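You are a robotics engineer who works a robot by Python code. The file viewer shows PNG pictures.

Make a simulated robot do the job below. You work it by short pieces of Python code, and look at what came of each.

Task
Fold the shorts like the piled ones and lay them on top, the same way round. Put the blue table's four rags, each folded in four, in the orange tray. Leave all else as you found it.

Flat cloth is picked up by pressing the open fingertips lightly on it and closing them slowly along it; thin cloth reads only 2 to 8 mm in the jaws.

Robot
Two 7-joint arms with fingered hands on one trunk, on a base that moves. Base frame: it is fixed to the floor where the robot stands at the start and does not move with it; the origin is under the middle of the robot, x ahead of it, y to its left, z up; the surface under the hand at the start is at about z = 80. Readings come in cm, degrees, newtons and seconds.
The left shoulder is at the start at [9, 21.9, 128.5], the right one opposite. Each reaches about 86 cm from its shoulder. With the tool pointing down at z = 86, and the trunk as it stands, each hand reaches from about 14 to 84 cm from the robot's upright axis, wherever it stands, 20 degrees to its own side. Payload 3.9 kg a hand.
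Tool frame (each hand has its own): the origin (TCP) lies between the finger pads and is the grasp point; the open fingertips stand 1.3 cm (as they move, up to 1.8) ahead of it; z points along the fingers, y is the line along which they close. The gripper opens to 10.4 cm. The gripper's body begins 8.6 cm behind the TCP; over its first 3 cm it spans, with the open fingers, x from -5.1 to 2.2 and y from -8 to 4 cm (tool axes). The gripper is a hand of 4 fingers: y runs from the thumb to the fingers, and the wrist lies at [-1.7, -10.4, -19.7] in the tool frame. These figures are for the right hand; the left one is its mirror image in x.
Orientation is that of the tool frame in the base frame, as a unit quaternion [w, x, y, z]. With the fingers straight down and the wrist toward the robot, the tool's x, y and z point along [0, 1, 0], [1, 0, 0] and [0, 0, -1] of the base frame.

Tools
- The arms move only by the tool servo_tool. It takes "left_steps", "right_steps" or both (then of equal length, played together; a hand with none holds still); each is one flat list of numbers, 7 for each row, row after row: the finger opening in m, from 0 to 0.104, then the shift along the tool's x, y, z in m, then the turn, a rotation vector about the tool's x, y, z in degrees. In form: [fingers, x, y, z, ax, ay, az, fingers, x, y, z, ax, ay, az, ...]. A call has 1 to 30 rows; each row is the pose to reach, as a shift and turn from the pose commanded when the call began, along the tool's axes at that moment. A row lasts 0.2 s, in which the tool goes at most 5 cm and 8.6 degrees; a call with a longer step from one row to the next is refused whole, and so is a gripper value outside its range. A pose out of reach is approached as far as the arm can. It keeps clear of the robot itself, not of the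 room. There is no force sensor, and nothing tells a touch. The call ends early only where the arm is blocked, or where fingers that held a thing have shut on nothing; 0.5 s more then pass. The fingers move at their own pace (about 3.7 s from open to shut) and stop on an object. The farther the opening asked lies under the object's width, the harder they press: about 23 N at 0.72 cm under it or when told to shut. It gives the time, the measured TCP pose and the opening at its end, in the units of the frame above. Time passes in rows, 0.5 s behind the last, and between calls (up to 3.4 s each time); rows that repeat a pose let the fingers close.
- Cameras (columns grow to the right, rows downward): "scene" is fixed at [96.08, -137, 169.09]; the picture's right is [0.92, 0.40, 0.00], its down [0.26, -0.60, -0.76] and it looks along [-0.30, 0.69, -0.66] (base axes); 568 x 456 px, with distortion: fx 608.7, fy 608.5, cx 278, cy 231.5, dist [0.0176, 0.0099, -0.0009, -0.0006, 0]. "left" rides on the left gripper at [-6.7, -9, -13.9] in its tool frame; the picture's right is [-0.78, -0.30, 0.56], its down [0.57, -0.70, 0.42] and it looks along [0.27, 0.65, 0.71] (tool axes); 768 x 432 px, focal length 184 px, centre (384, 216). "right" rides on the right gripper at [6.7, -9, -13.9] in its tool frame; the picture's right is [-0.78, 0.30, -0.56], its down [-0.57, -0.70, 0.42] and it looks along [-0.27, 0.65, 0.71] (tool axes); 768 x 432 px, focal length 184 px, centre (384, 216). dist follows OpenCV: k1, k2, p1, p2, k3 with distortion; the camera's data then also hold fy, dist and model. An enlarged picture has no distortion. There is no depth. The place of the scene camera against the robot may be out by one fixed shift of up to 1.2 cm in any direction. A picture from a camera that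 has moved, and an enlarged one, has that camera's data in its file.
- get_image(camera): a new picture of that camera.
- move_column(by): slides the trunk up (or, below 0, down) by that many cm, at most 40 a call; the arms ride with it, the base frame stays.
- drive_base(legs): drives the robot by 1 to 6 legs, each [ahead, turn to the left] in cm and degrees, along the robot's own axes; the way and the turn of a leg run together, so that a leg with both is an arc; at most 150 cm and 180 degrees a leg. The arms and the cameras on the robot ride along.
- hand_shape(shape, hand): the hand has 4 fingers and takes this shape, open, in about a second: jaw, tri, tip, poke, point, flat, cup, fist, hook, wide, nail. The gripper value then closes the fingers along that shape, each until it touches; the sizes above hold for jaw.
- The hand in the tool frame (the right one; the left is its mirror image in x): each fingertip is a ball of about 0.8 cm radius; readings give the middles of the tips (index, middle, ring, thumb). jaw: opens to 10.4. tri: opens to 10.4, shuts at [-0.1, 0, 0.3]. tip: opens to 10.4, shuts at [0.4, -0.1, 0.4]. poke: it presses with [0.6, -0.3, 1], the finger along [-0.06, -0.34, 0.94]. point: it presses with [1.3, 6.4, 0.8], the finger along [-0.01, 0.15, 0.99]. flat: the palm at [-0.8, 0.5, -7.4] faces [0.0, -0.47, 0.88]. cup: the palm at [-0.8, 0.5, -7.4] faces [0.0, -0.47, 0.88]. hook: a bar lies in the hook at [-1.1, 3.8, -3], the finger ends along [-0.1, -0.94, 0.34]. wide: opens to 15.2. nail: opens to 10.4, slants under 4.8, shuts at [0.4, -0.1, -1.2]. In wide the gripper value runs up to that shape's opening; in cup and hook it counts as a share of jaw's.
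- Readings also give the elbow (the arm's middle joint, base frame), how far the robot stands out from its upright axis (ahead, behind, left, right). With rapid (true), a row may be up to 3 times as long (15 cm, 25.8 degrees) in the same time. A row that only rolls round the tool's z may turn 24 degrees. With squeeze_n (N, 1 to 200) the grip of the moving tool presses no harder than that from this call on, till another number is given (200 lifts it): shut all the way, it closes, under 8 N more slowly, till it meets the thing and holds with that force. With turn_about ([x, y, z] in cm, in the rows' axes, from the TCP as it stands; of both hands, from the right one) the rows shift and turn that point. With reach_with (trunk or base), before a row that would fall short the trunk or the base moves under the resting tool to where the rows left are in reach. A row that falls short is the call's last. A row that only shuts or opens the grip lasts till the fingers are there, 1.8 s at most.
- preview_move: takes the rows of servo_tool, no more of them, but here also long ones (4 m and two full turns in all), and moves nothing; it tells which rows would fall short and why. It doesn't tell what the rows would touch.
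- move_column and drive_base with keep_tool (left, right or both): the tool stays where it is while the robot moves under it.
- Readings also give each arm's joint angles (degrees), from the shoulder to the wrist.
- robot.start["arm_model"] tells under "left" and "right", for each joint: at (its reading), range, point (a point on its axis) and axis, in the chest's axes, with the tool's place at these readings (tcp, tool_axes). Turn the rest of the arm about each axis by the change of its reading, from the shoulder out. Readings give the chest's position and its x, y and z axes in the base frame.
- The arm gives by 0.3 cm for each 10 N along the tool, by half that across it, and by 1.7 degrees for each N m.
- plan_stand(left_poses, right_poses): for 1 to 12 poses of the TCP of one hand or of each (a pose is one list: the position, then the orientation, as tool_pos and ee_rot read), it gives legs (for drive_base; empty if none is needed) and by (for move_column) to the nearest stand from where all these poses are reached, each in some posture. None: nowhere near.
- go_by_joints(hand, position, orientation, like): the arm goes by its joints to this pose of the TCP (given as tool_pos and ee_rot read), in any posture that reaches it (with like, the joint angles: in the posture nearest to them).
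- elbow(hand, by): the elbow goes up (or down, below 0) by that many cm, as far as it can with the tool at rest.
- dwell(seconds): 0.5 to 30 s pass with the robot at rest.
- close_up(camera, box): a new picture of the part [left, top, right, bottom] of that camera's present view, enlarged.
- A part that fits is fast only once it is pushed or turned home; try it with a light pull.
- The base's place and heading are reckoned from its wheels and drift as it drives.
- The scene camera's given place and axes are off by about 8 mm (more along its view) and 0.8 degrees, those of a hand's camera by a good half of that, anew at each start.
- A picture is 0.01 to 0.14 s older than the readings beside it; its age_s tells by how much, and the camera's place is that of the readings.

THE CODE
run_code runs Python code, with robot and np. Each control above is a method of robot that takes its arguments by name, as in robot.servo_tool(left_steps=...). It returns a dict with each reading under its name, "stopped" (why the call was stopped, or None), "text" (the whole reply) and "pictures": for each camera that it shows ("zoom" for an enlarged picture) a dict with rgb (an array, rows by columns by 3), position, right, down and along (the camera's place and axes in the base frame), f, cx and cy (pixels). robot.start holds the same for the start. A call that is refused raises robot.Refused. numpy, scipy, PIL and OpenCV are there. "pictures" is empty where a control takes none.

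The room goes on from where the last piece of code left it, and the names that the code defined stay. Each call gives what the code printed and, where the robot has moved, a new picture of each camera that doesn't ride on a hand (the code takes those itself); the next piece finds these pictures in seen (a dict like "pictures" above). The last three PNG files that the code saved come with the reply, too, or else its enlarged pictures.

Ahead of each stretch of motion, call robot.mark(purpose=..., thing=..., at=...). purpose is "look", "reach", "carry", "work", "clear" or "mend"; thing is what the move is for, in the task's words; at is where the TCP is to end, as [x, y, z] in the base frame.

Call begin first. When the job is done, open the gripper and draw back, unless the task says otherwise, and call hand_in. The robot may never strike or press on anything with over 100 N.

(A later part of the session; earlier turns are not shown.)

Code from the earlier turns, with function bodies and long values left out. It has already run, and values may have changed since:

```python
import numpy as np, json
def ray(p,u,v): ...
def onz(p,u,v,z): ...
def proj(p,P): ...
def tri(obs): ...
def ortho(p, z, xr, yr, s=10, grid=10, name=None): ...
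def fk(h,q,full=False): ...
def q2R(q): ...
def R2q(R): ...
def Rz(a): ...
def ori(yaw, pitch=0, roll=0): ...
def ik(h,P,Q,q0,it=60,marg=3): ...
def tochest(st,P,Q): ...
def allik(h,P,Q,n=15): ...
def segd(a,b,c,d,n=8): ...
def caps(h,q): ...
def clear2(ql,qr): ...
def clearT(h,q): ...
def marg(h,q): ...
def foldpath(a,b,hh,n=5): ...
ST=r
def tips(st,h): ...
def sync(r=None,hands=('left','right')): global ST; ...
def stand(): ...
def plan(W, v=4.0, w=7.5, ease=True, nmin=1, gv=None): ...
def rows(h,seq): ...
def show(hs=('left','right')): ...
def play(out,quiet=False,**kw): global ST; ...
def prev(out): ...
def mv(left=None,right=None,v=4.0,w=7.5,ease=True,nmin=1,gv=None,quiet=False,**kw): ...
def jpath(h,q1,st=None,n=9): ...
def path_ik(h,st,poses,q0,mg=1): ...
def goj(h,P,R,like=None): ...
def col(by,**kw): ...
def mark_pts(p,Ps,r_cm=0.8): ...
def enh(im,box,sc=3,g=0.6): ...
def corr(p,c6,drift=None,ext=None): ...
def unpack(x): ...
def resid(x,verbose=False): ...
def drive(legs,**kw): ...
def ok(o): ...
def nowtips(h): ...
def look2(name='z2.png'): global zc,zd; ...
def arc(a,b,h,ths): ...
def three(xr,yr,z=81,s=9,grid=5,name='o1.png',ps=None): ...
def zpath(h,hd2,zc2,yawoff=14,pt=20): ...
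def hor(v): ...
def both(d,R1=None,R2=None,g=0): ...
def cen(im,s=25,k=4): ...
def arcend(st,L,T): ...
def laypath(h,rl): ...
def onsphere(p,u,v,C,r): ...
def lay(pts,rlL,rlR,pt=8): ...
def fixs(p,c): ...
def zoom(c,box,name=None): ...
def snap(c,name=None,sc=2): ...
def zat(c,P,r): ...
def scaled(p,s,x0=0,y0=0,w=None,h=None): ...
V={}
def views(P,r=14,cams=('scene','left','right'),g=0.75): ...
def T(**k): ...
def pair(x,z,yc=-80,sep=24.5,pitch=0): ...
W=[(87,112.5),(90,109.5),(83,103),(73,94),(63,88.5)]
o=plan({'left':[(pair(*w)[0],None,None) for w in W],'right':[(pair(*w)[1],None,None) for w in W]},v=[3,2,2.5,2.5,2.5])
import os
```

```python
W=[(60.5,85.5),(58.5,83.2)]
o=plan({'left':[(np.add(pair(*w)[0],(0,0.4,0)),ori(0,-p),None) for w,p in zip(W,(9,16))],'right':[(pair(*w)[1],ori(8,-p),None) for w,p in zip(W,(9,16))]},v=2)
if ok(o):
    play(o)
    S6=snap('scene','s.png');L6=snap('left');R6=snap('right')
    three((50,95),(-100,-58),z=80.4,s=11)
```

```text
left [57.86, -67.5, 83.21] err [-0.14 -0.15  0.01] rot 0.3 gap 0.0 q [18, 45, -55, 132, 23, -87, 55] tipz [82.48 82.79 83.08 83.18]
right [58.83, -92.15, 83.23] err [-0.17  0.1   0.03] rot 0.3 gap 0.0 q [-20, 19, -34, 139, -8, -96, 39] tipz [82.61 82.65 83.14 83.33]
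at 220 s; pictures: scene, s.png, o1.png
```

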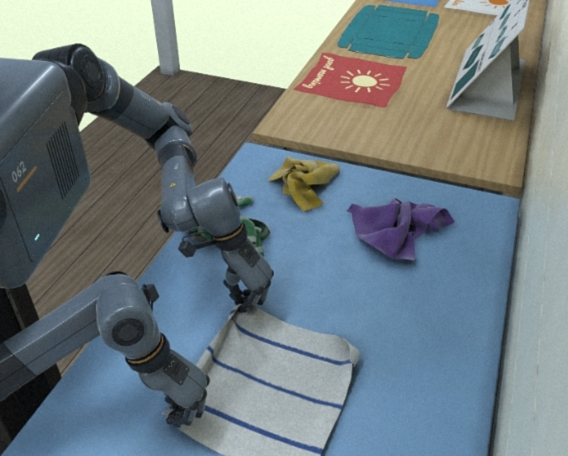

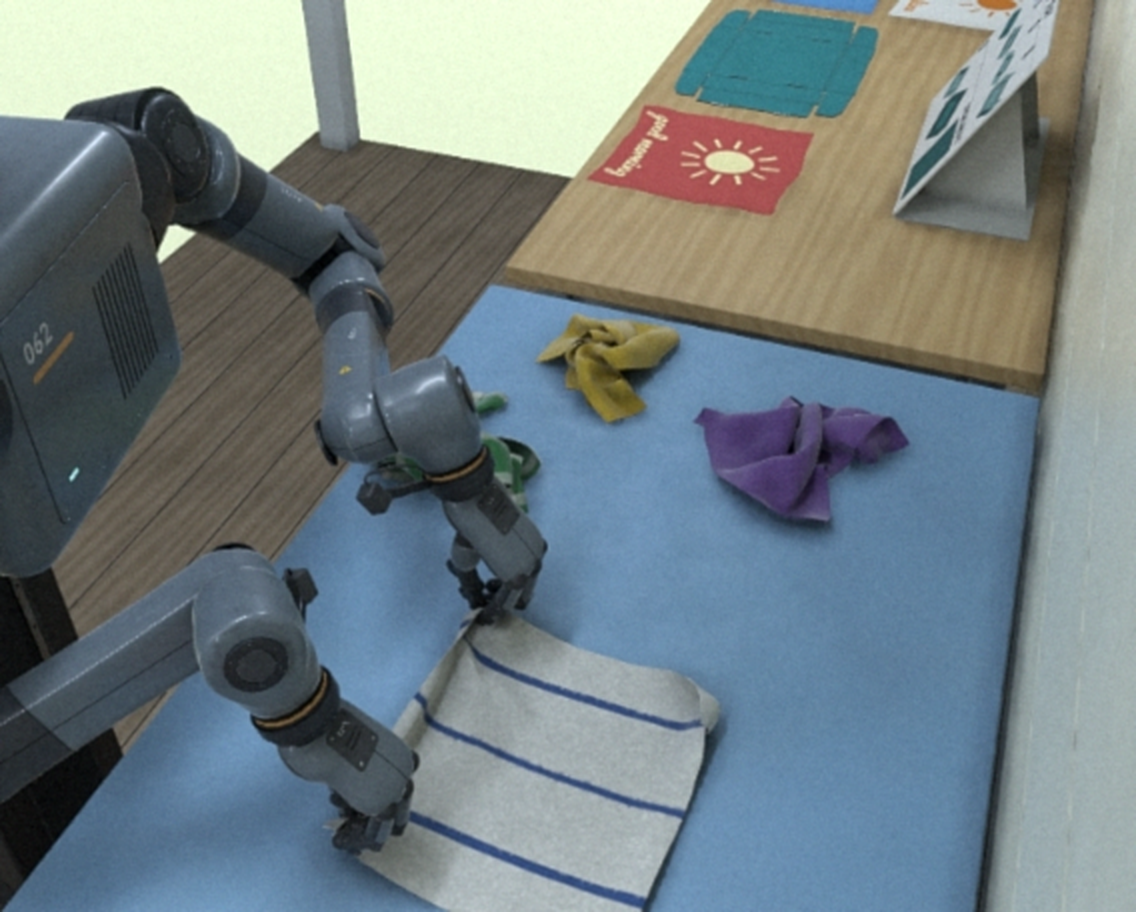

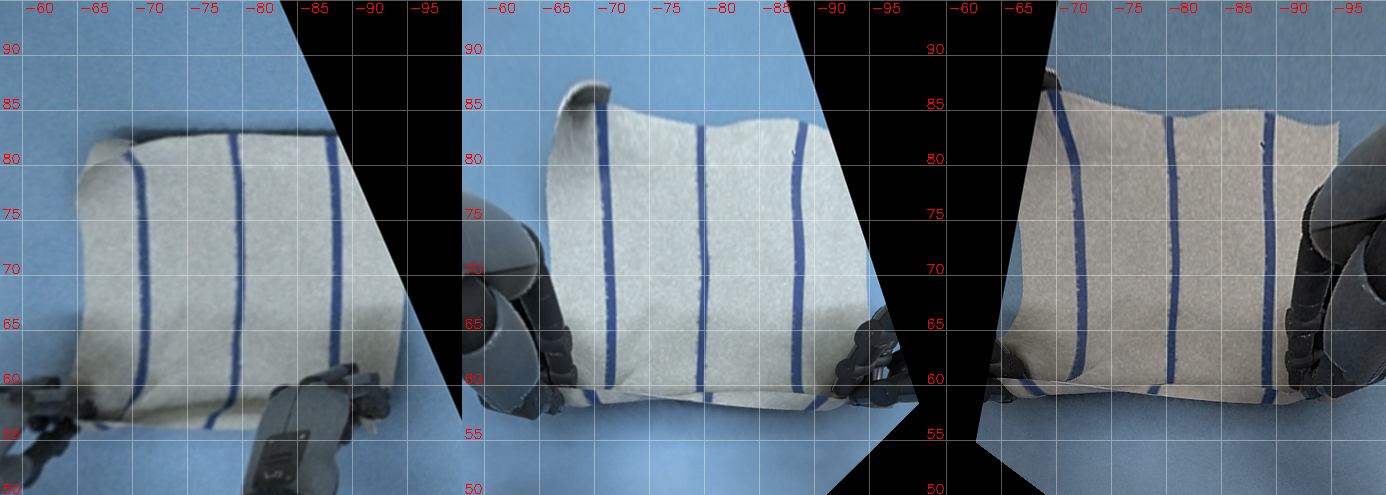

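```python
views((82,-68,82),r=7)
```

```text
at 220 s; pictures: vs.png, vl.png, vr.png
```

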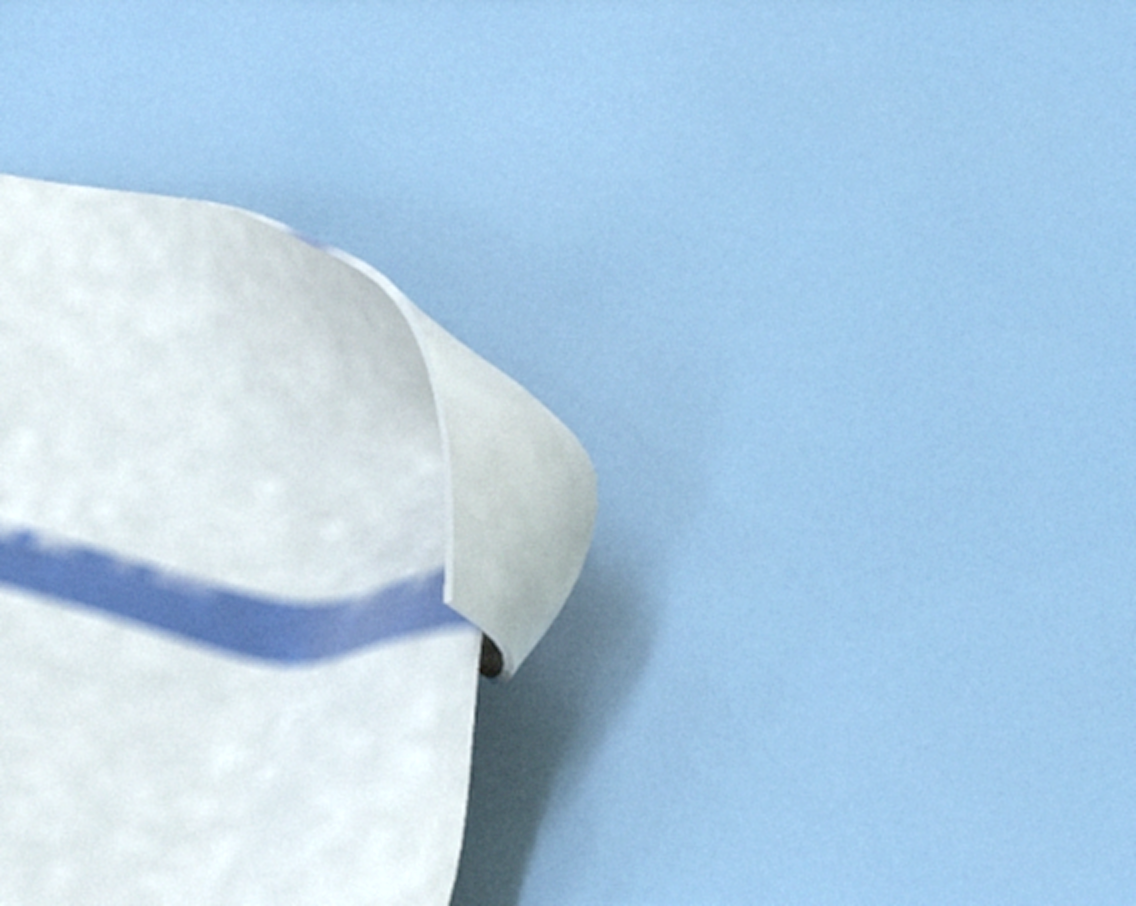

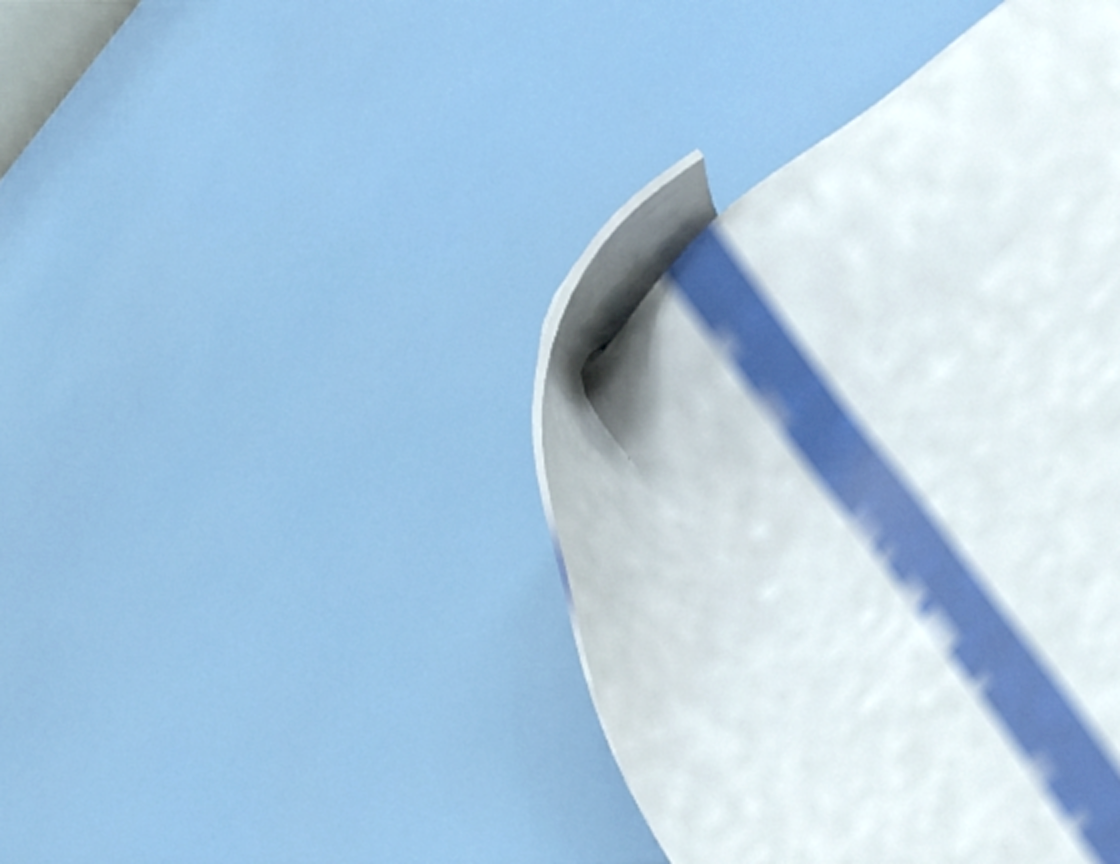

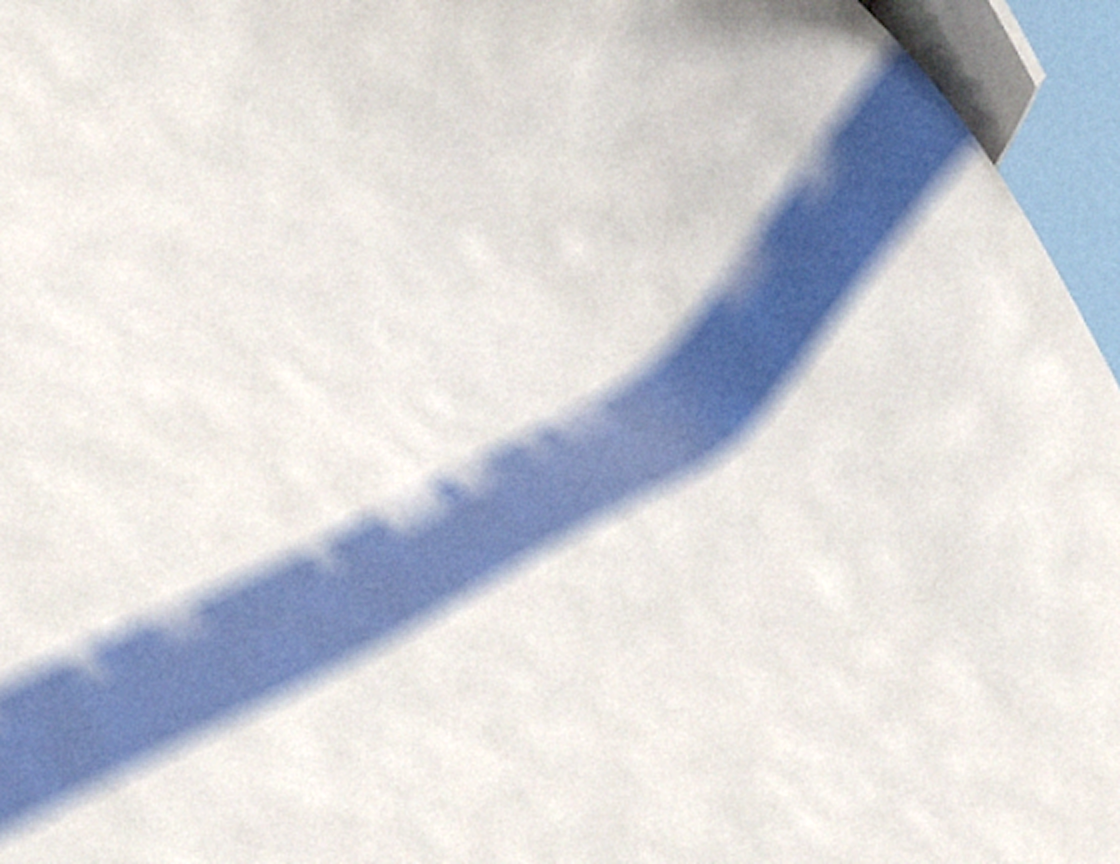

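```python
W=[(62,87.5),(69,90.5),(76,88.3),(80.2,83.3)]
pp=(12,8,10,14)
o=plan({'left':[((x,-67.6,z),ori(0,-p),None) for (x,z),p in zip(W,pp)],'right':[((x+0.4,-92.2,z),ori(5,-p),None) for (x,z),p in zip(W,pp)]},v=2.5)
if ok(o):
    robot.mark(purpose='work',thing='white rag: fold in half',at=[80.6,-92.2,83.3])
    play(o)
    S6=snap('scene','s.png');L6=snap('left','l.png');R6=snap('right')
    three((58,95),(-100,-58),z=80.6,s=11)
```

```text
left [80.11, -67.65, 83.35] err [-0.09 -0.05  0.05] rot 0.4 gap 0.0 q [46, 24, -53, 85, 35, -76, 42] tipz [82.65 82.95 83.31 83.32]
right [80.52, -92.18, 83.36] err [-0.08  0.02  0.06] rot 0.2 gap 0.0 q [12, 16, -16, 105, 7, -92, 32] tipz [82.76 82.8  83.29 83.45]
at 224 s; pictures: scene, s.png, l.png, o1.png
```

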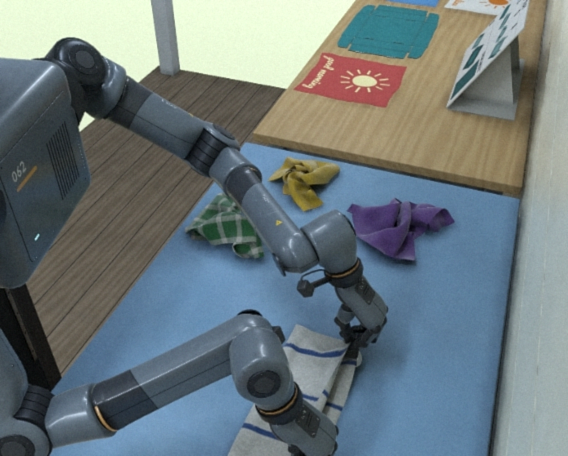

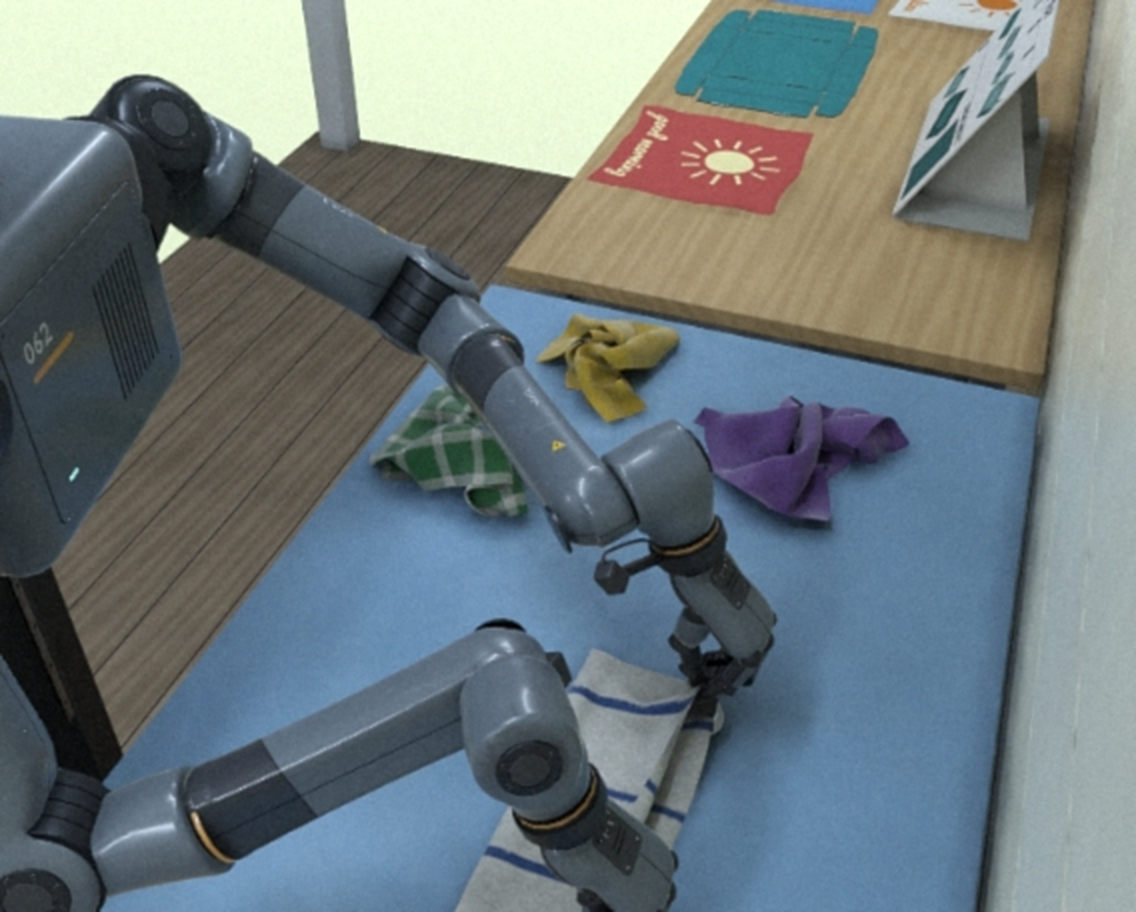

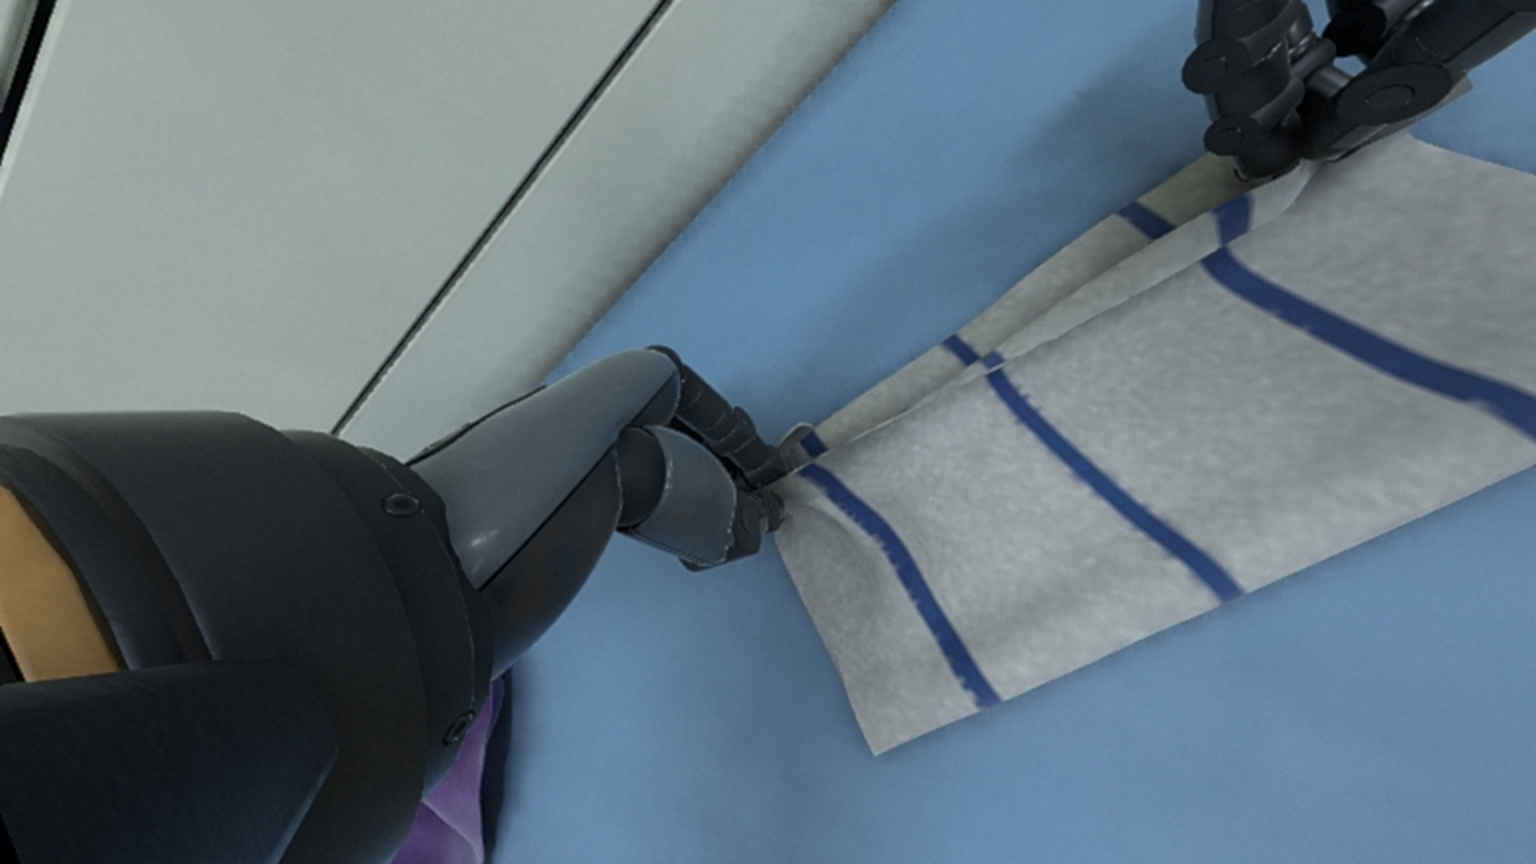

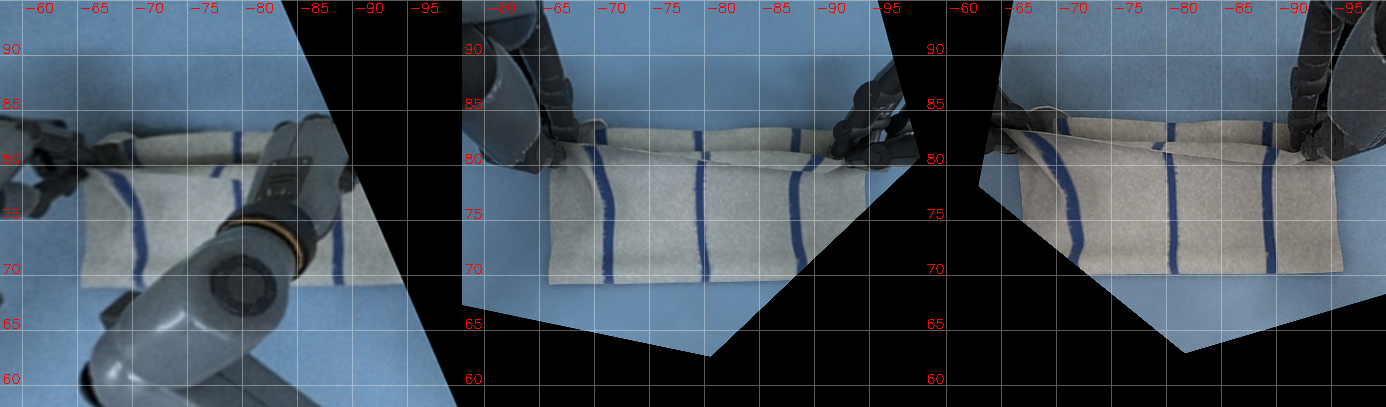

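```python
robot.mark(purpose='clear',thing='white rag',at=[85,-95,88])
o=plan({'left':[((80.4,-67.6,82.8),None,2.2),((83,-67,82.7),ori(0,-6),3),((86,-66,83),ori(0,0),3),((86,-64,88),None,3)],
        'right':[((80.8,-92.2,82.8),None,2.2),((83,-92.4,82.8),ori(5,-6),3),((85.5,-92.8,83.2),ori(8,0),3),((85,-95,88),ori(22,0),3.5)]},v=1.5,gv=0.6)
if ok(o):
    play(o)
    S6=snap('scene','s.png');L6=snap('left','l.png');R6=snap('right')
    three((58,95),(-100,-58),z=80.6,s=11)
```

```text
left [85.87, -64.08, 88.09] err [-0.13 -0.08  0.09] rot 0.3 gap 2.96 q [47, 27, -50, 85, 30, -65, 41] tipz [87.77 87.67 88.16 87.84]
right [84.93, -95.04, 88.1] err [-0.07 -0.04  0.1 ] rot 0.1 gap 3.48 q [10, 26, -10, 111, 20, -78, 16] tipz [87.68 87.72 88.15 87.75]
at 227 s; pictures: scene, s.png, l.png, o1.png
```

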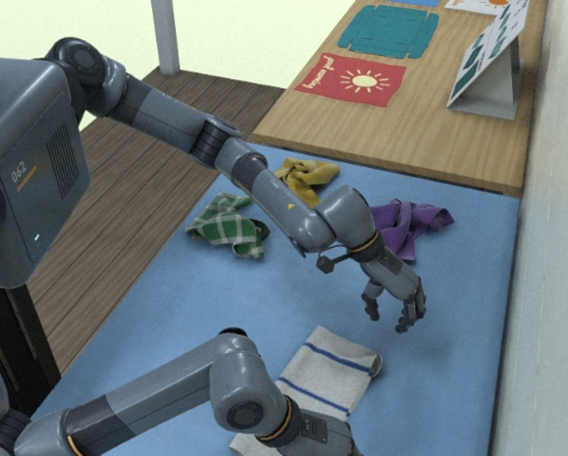

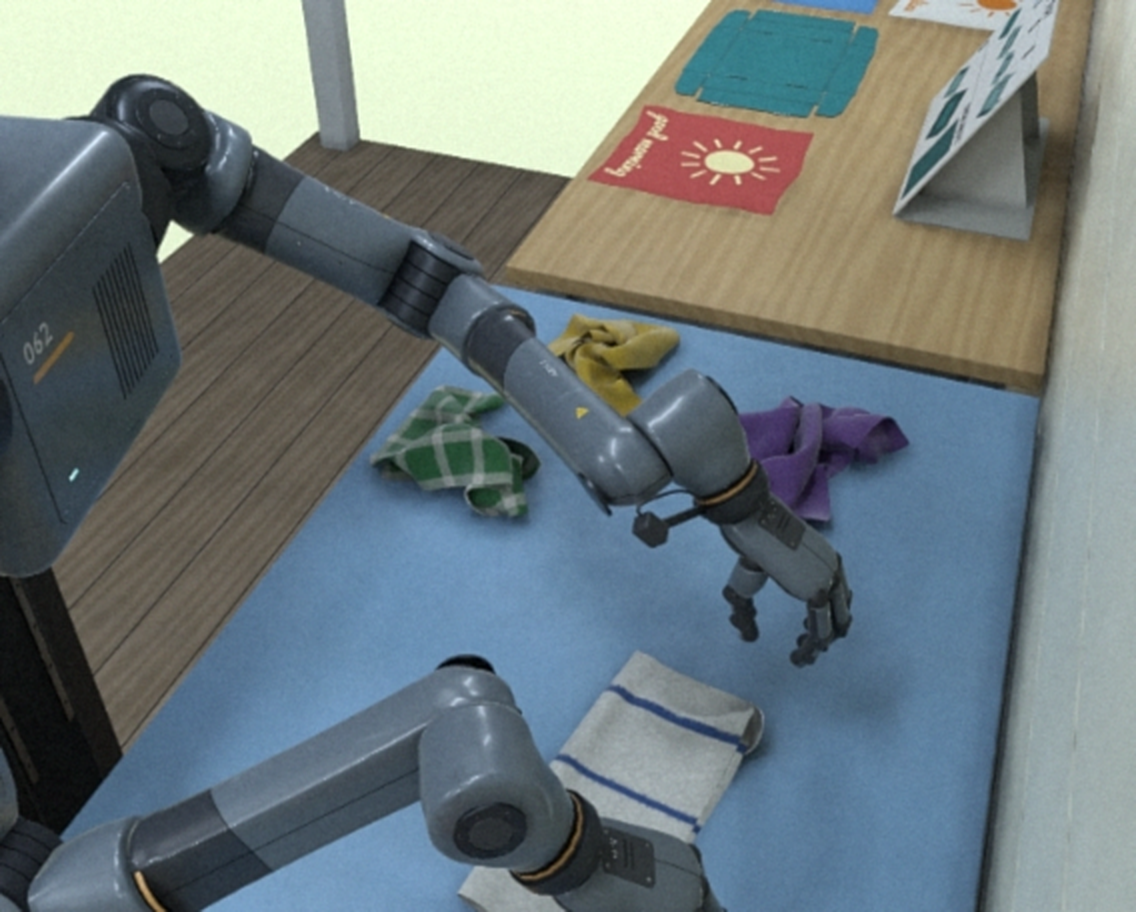

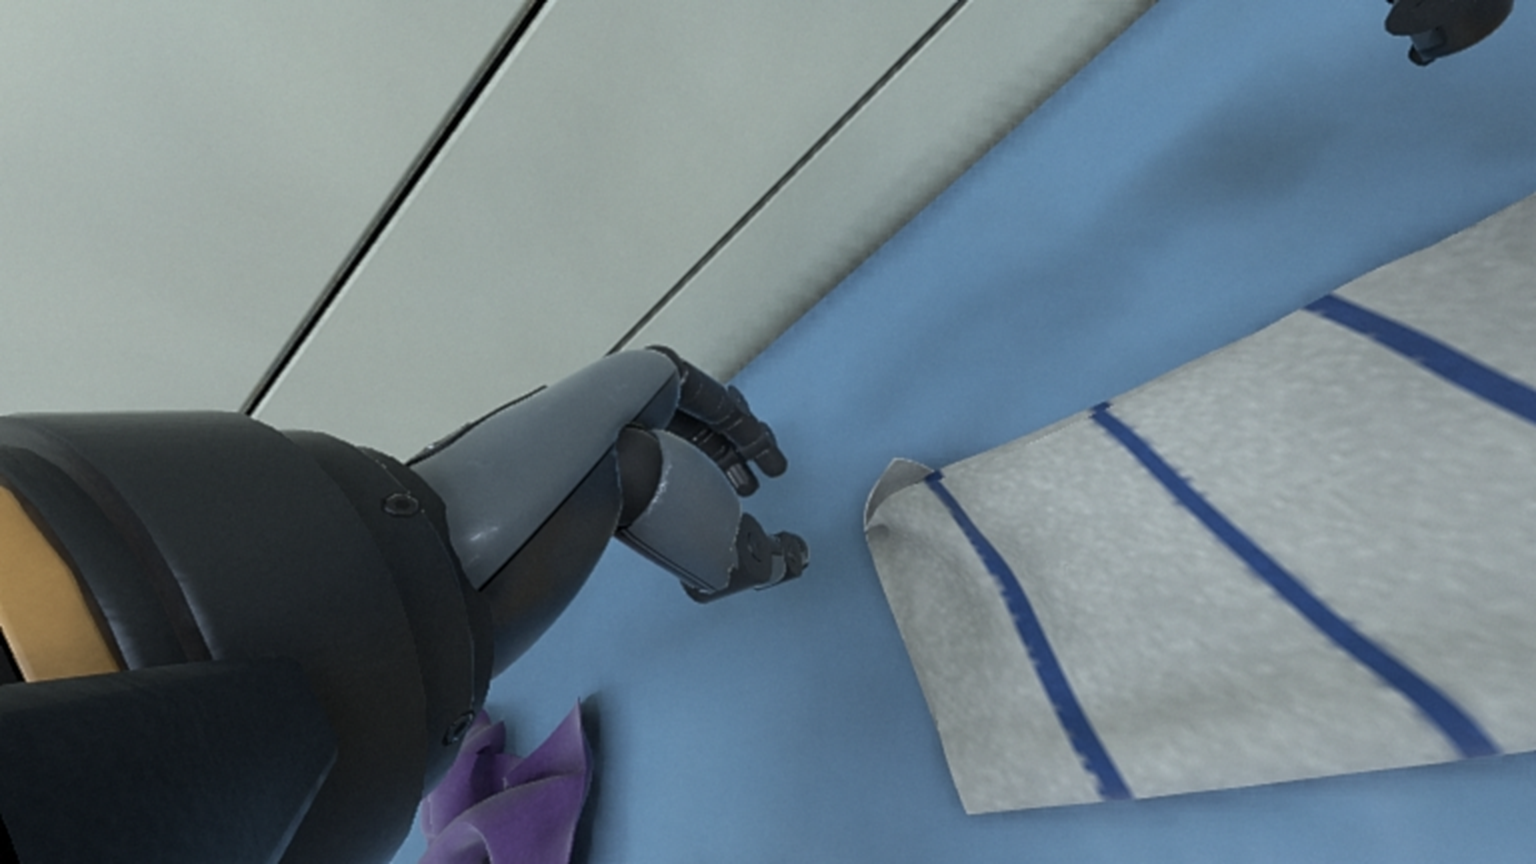

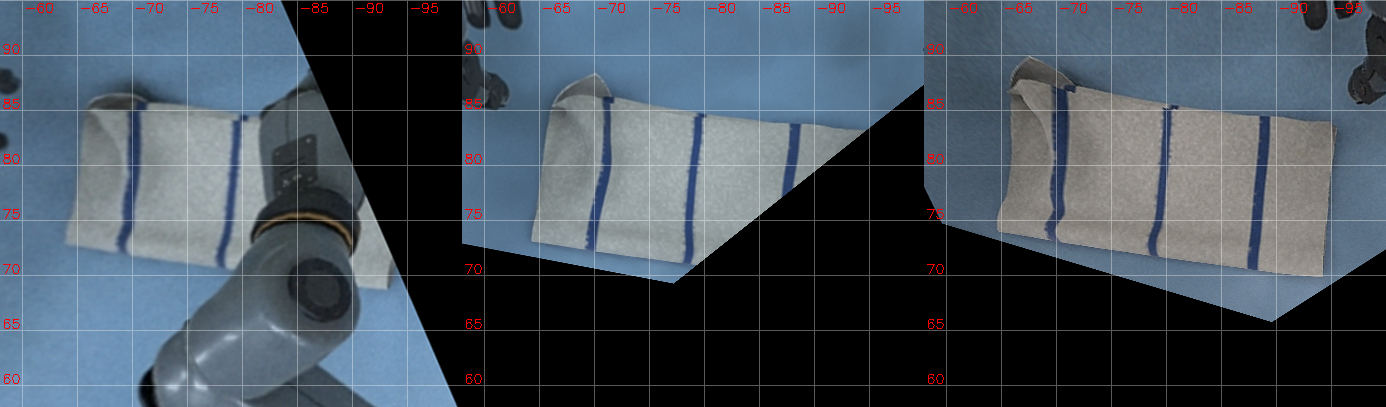

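```python
views((85,-68,82),r=7)
```

```text
at 227 s; pictures: vs.png, vl.png, vr.png
```

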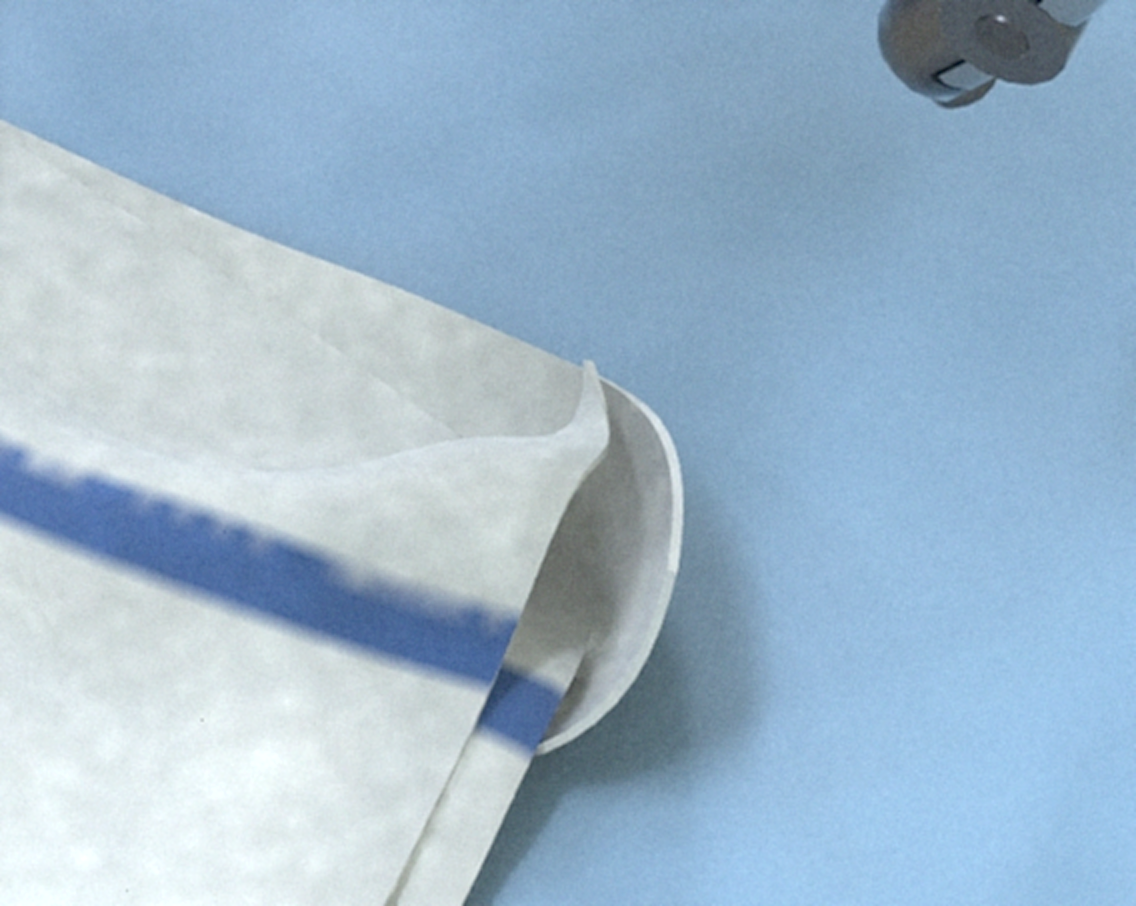

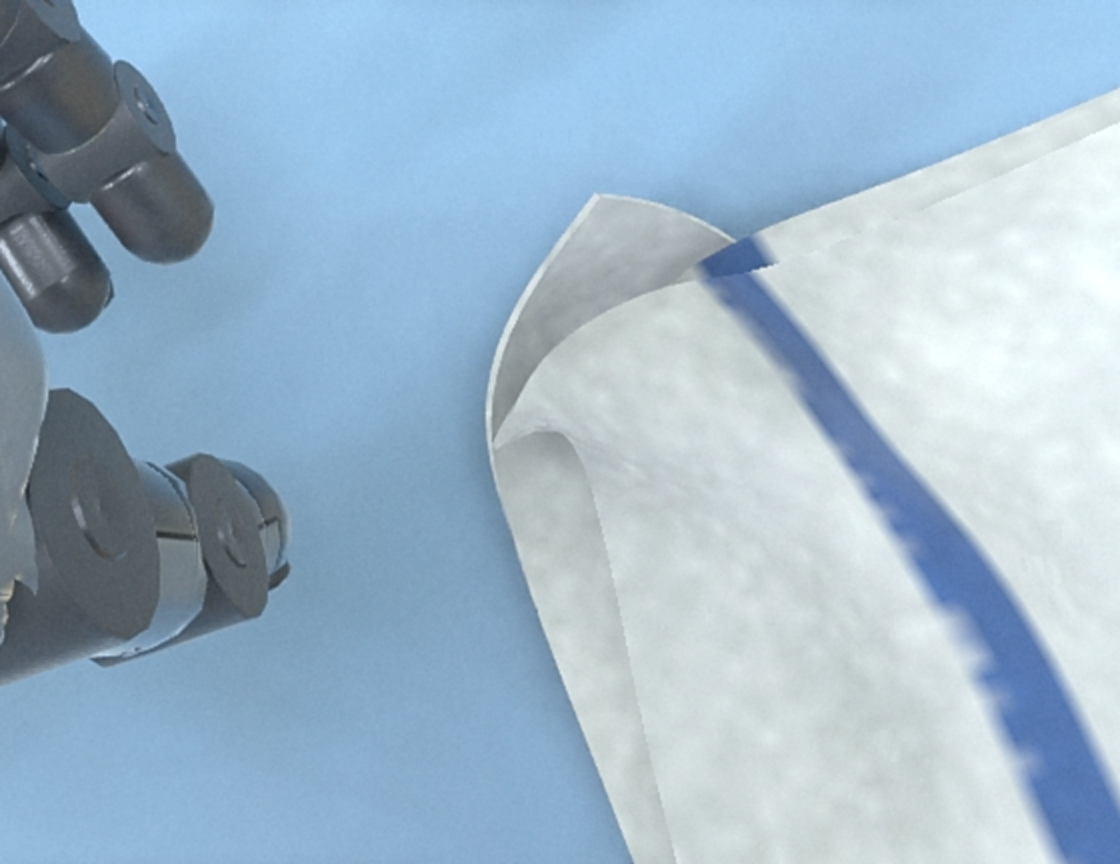

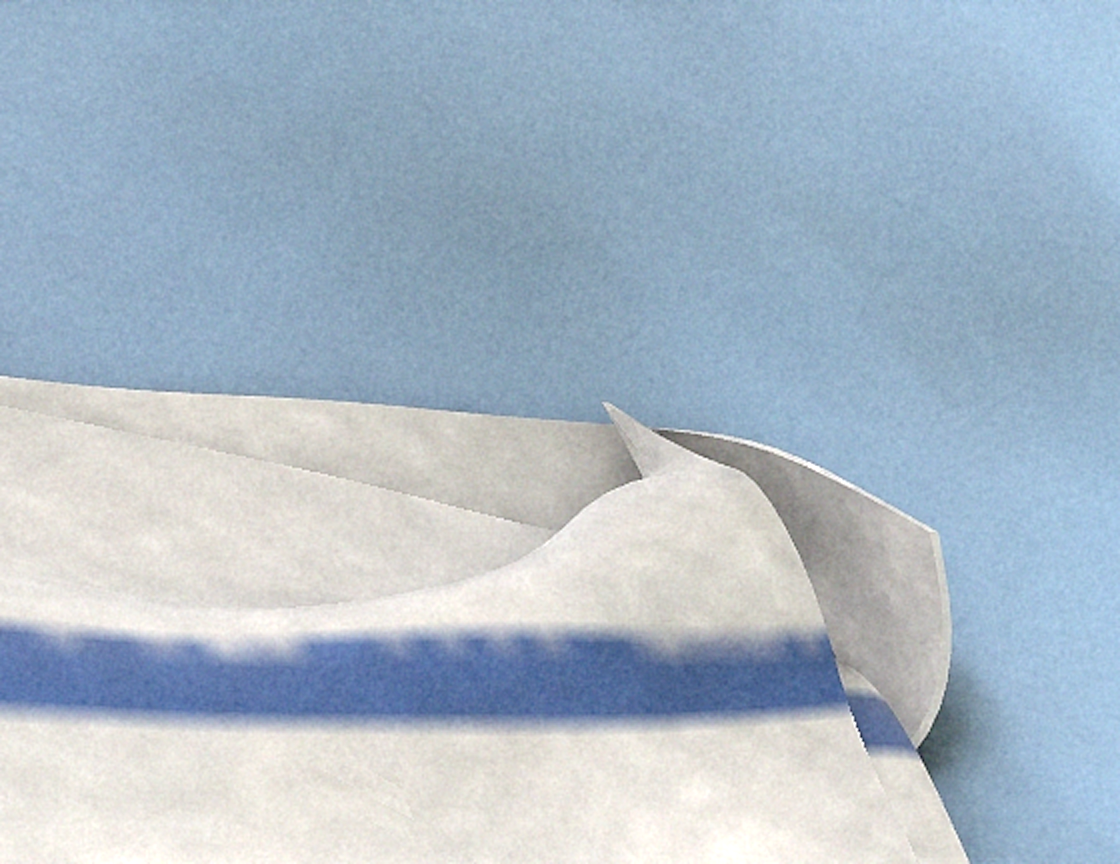

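```python
c1=T(s=(672,572),l=(597,195),r=(936,532))
c2=T(s=(588,362),l=(495,445),r=(605,402))
c3=T(s=(545,722),l=(725,248),r=(900,722))
views((77,-94,81),r=11,cams=('right',))
```

```text
[ 87.2 -70.5  83.3] [0.39 0.45 0.77]
[ 85.2 -66.8  81.9] [0.35 0.43 0.74]
[ 86.2 -71.6  81.3] [0.39 0.44 0.76]
at 227 s; pictures: vr.png
```

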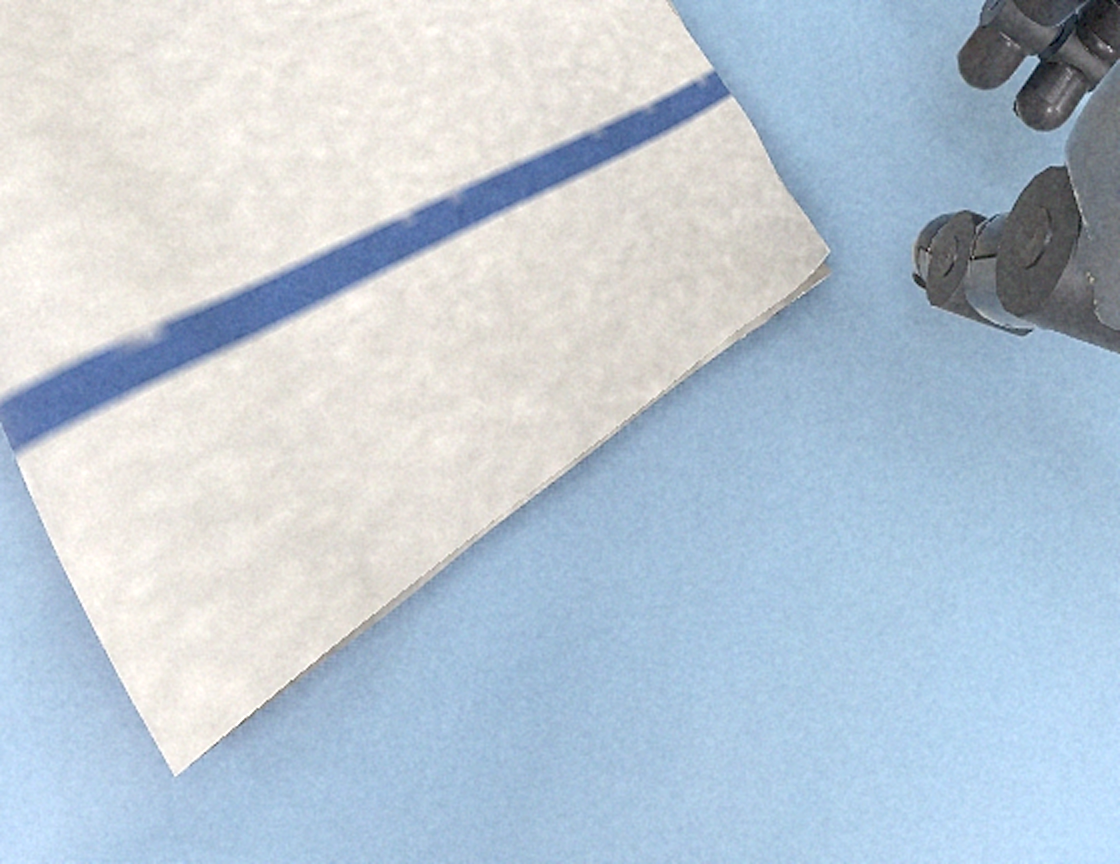

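```python
def dirv(a): return np.array([np.cos(np.radians(a)),np.sin(np.radians(a)),0])
E=np.array([76.7,-94.5,0]); Pr=E+1.2*dirv(85)
o=plan({'right':[((80,-95,88.5),ori(55,3),3.6),(Pr+[0,0,84.2],ori(85,6),3.6)],
        'left':[((87.3,-67,87.3),ori(8,0),2.6),((88.0,-69.0,85.3),ori(15,0),2.5)]},v=3)
if ok(o):
    robot.mark(purpose='reach',thing='white rag: right end and pleated corner',at=list(Pr+[0,0,81.3]))
    play(o)
    views((86,-69,82.5),r=6,cams=('scene','left'))
    views((77,-94,81),r=8,cams=('right',))
```

```text
right [76.75, -93.38, 84.26] err [-0.05 -0.08  0.06] rot 0.1 gap 3.64 q [6, 36, -7, 110, 71, -79, -48] tipz [84.18 84.14 84.57 83.64]
left [87.89, -69.08, 85.32] err [-0.11 -0.08  0.02] rot 0.2 gap 2.56 q [50, 15, -55, 72, 18, -69, 61] tipz [84.93 84.91 85.32 85.05]
at 230 s; pictures: scene, vs.png, vl.png, vr.png
```

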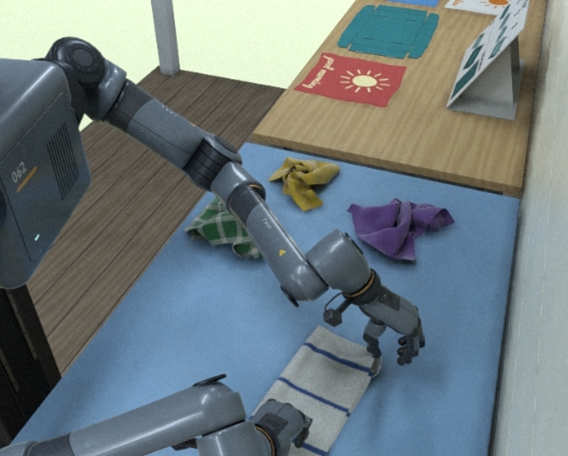

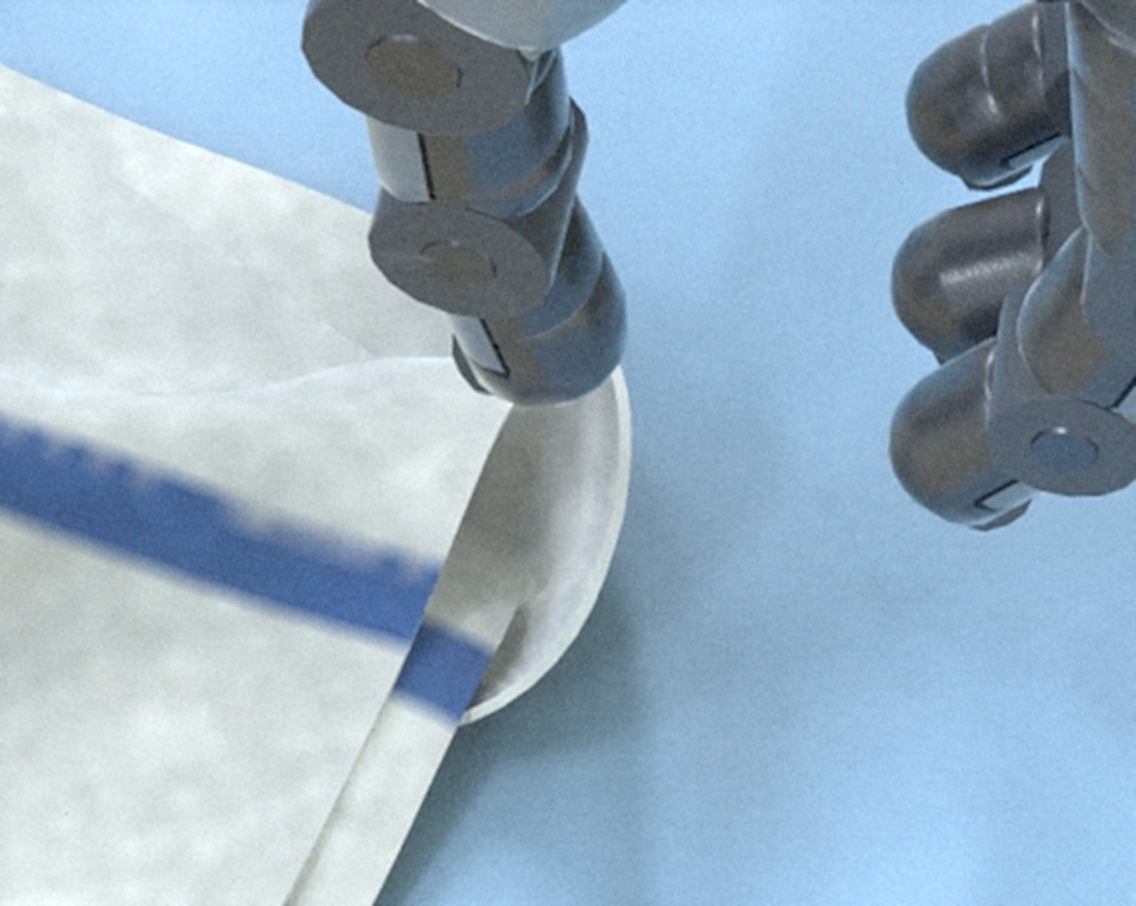

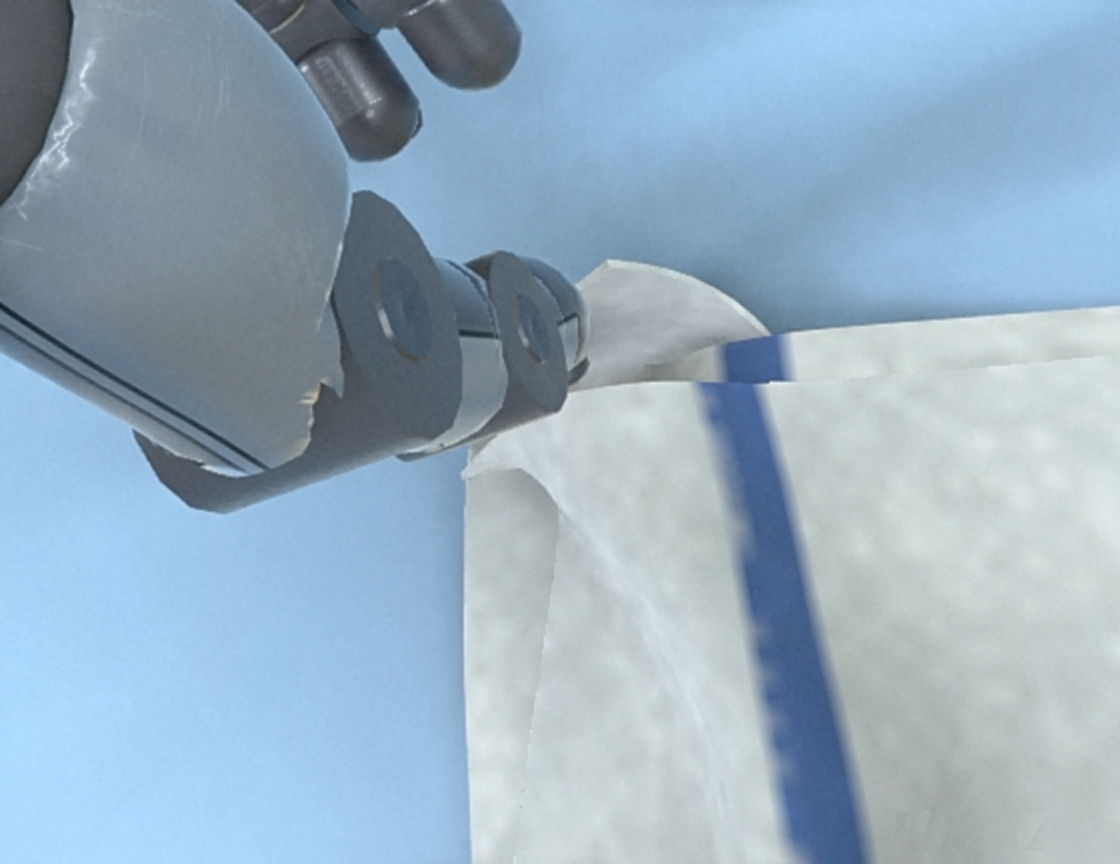

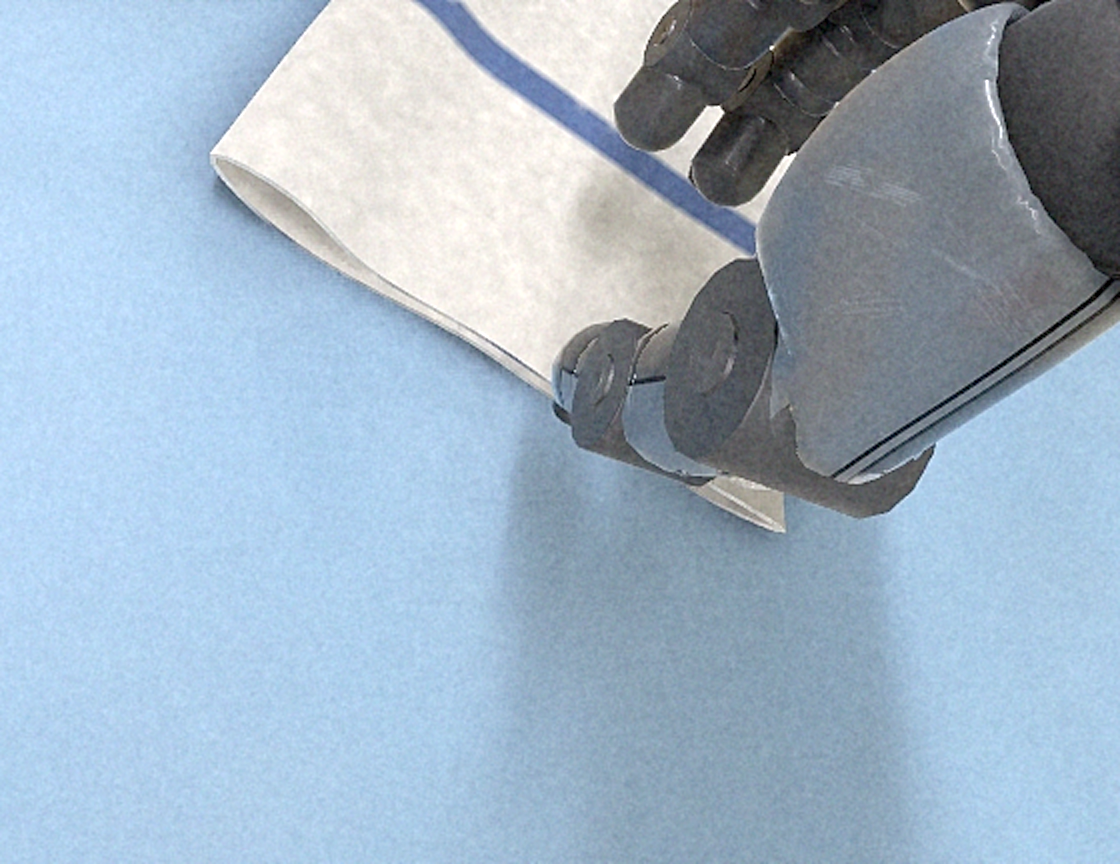

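```python
T(s=(618,520),l=(608,261))
tl=tips(ST,'left');print(tl.round(1)); print(proj(V['s'],tl).round(),proj(V['l'],tl).round())
tr=tips(ST,'right');print(tr.round(1)); print(proj(V['r'],tr).round())
for u,v in [(215,175),(400,303),(550,397),(783,530)]: print(onz(V['r'],u,v,80.5).round(1))
```

```text
[ 86.9 -70.4  83.3] [0.02 0.02]
[[ 90.1 -69.4  84.9]
 [ 89.6 -67.5  84.9]
 [ 89.1 -65.6  85.3]
 [ 85.9 -69.6  85. ]]
[[979. 447.]
 [976. 289.]
 [987. 112.]
 [561. 322.]] [[466.  40.]
 [364. 115.]
 [250. 171.]
 [509. 320.]]
[[ 76.1 -90.7  84.2]
 [ 78.1 -90.9  84.1]
 [ 80.2 -91.3  84.6]
 [ 76.5 -96.   83.6]]
[[649. 122.]
 [725. 180.]
 [818. 237.]
 [592. 395.]]
[ 69.9 -93.9  80.5]
[ 73.8 -94.5  80.5]
[ 77.3 -94.8  80.5]
[ 83.4 -95.2  80.5]
at 230 s; pictures: none, as the robot has not moved
```

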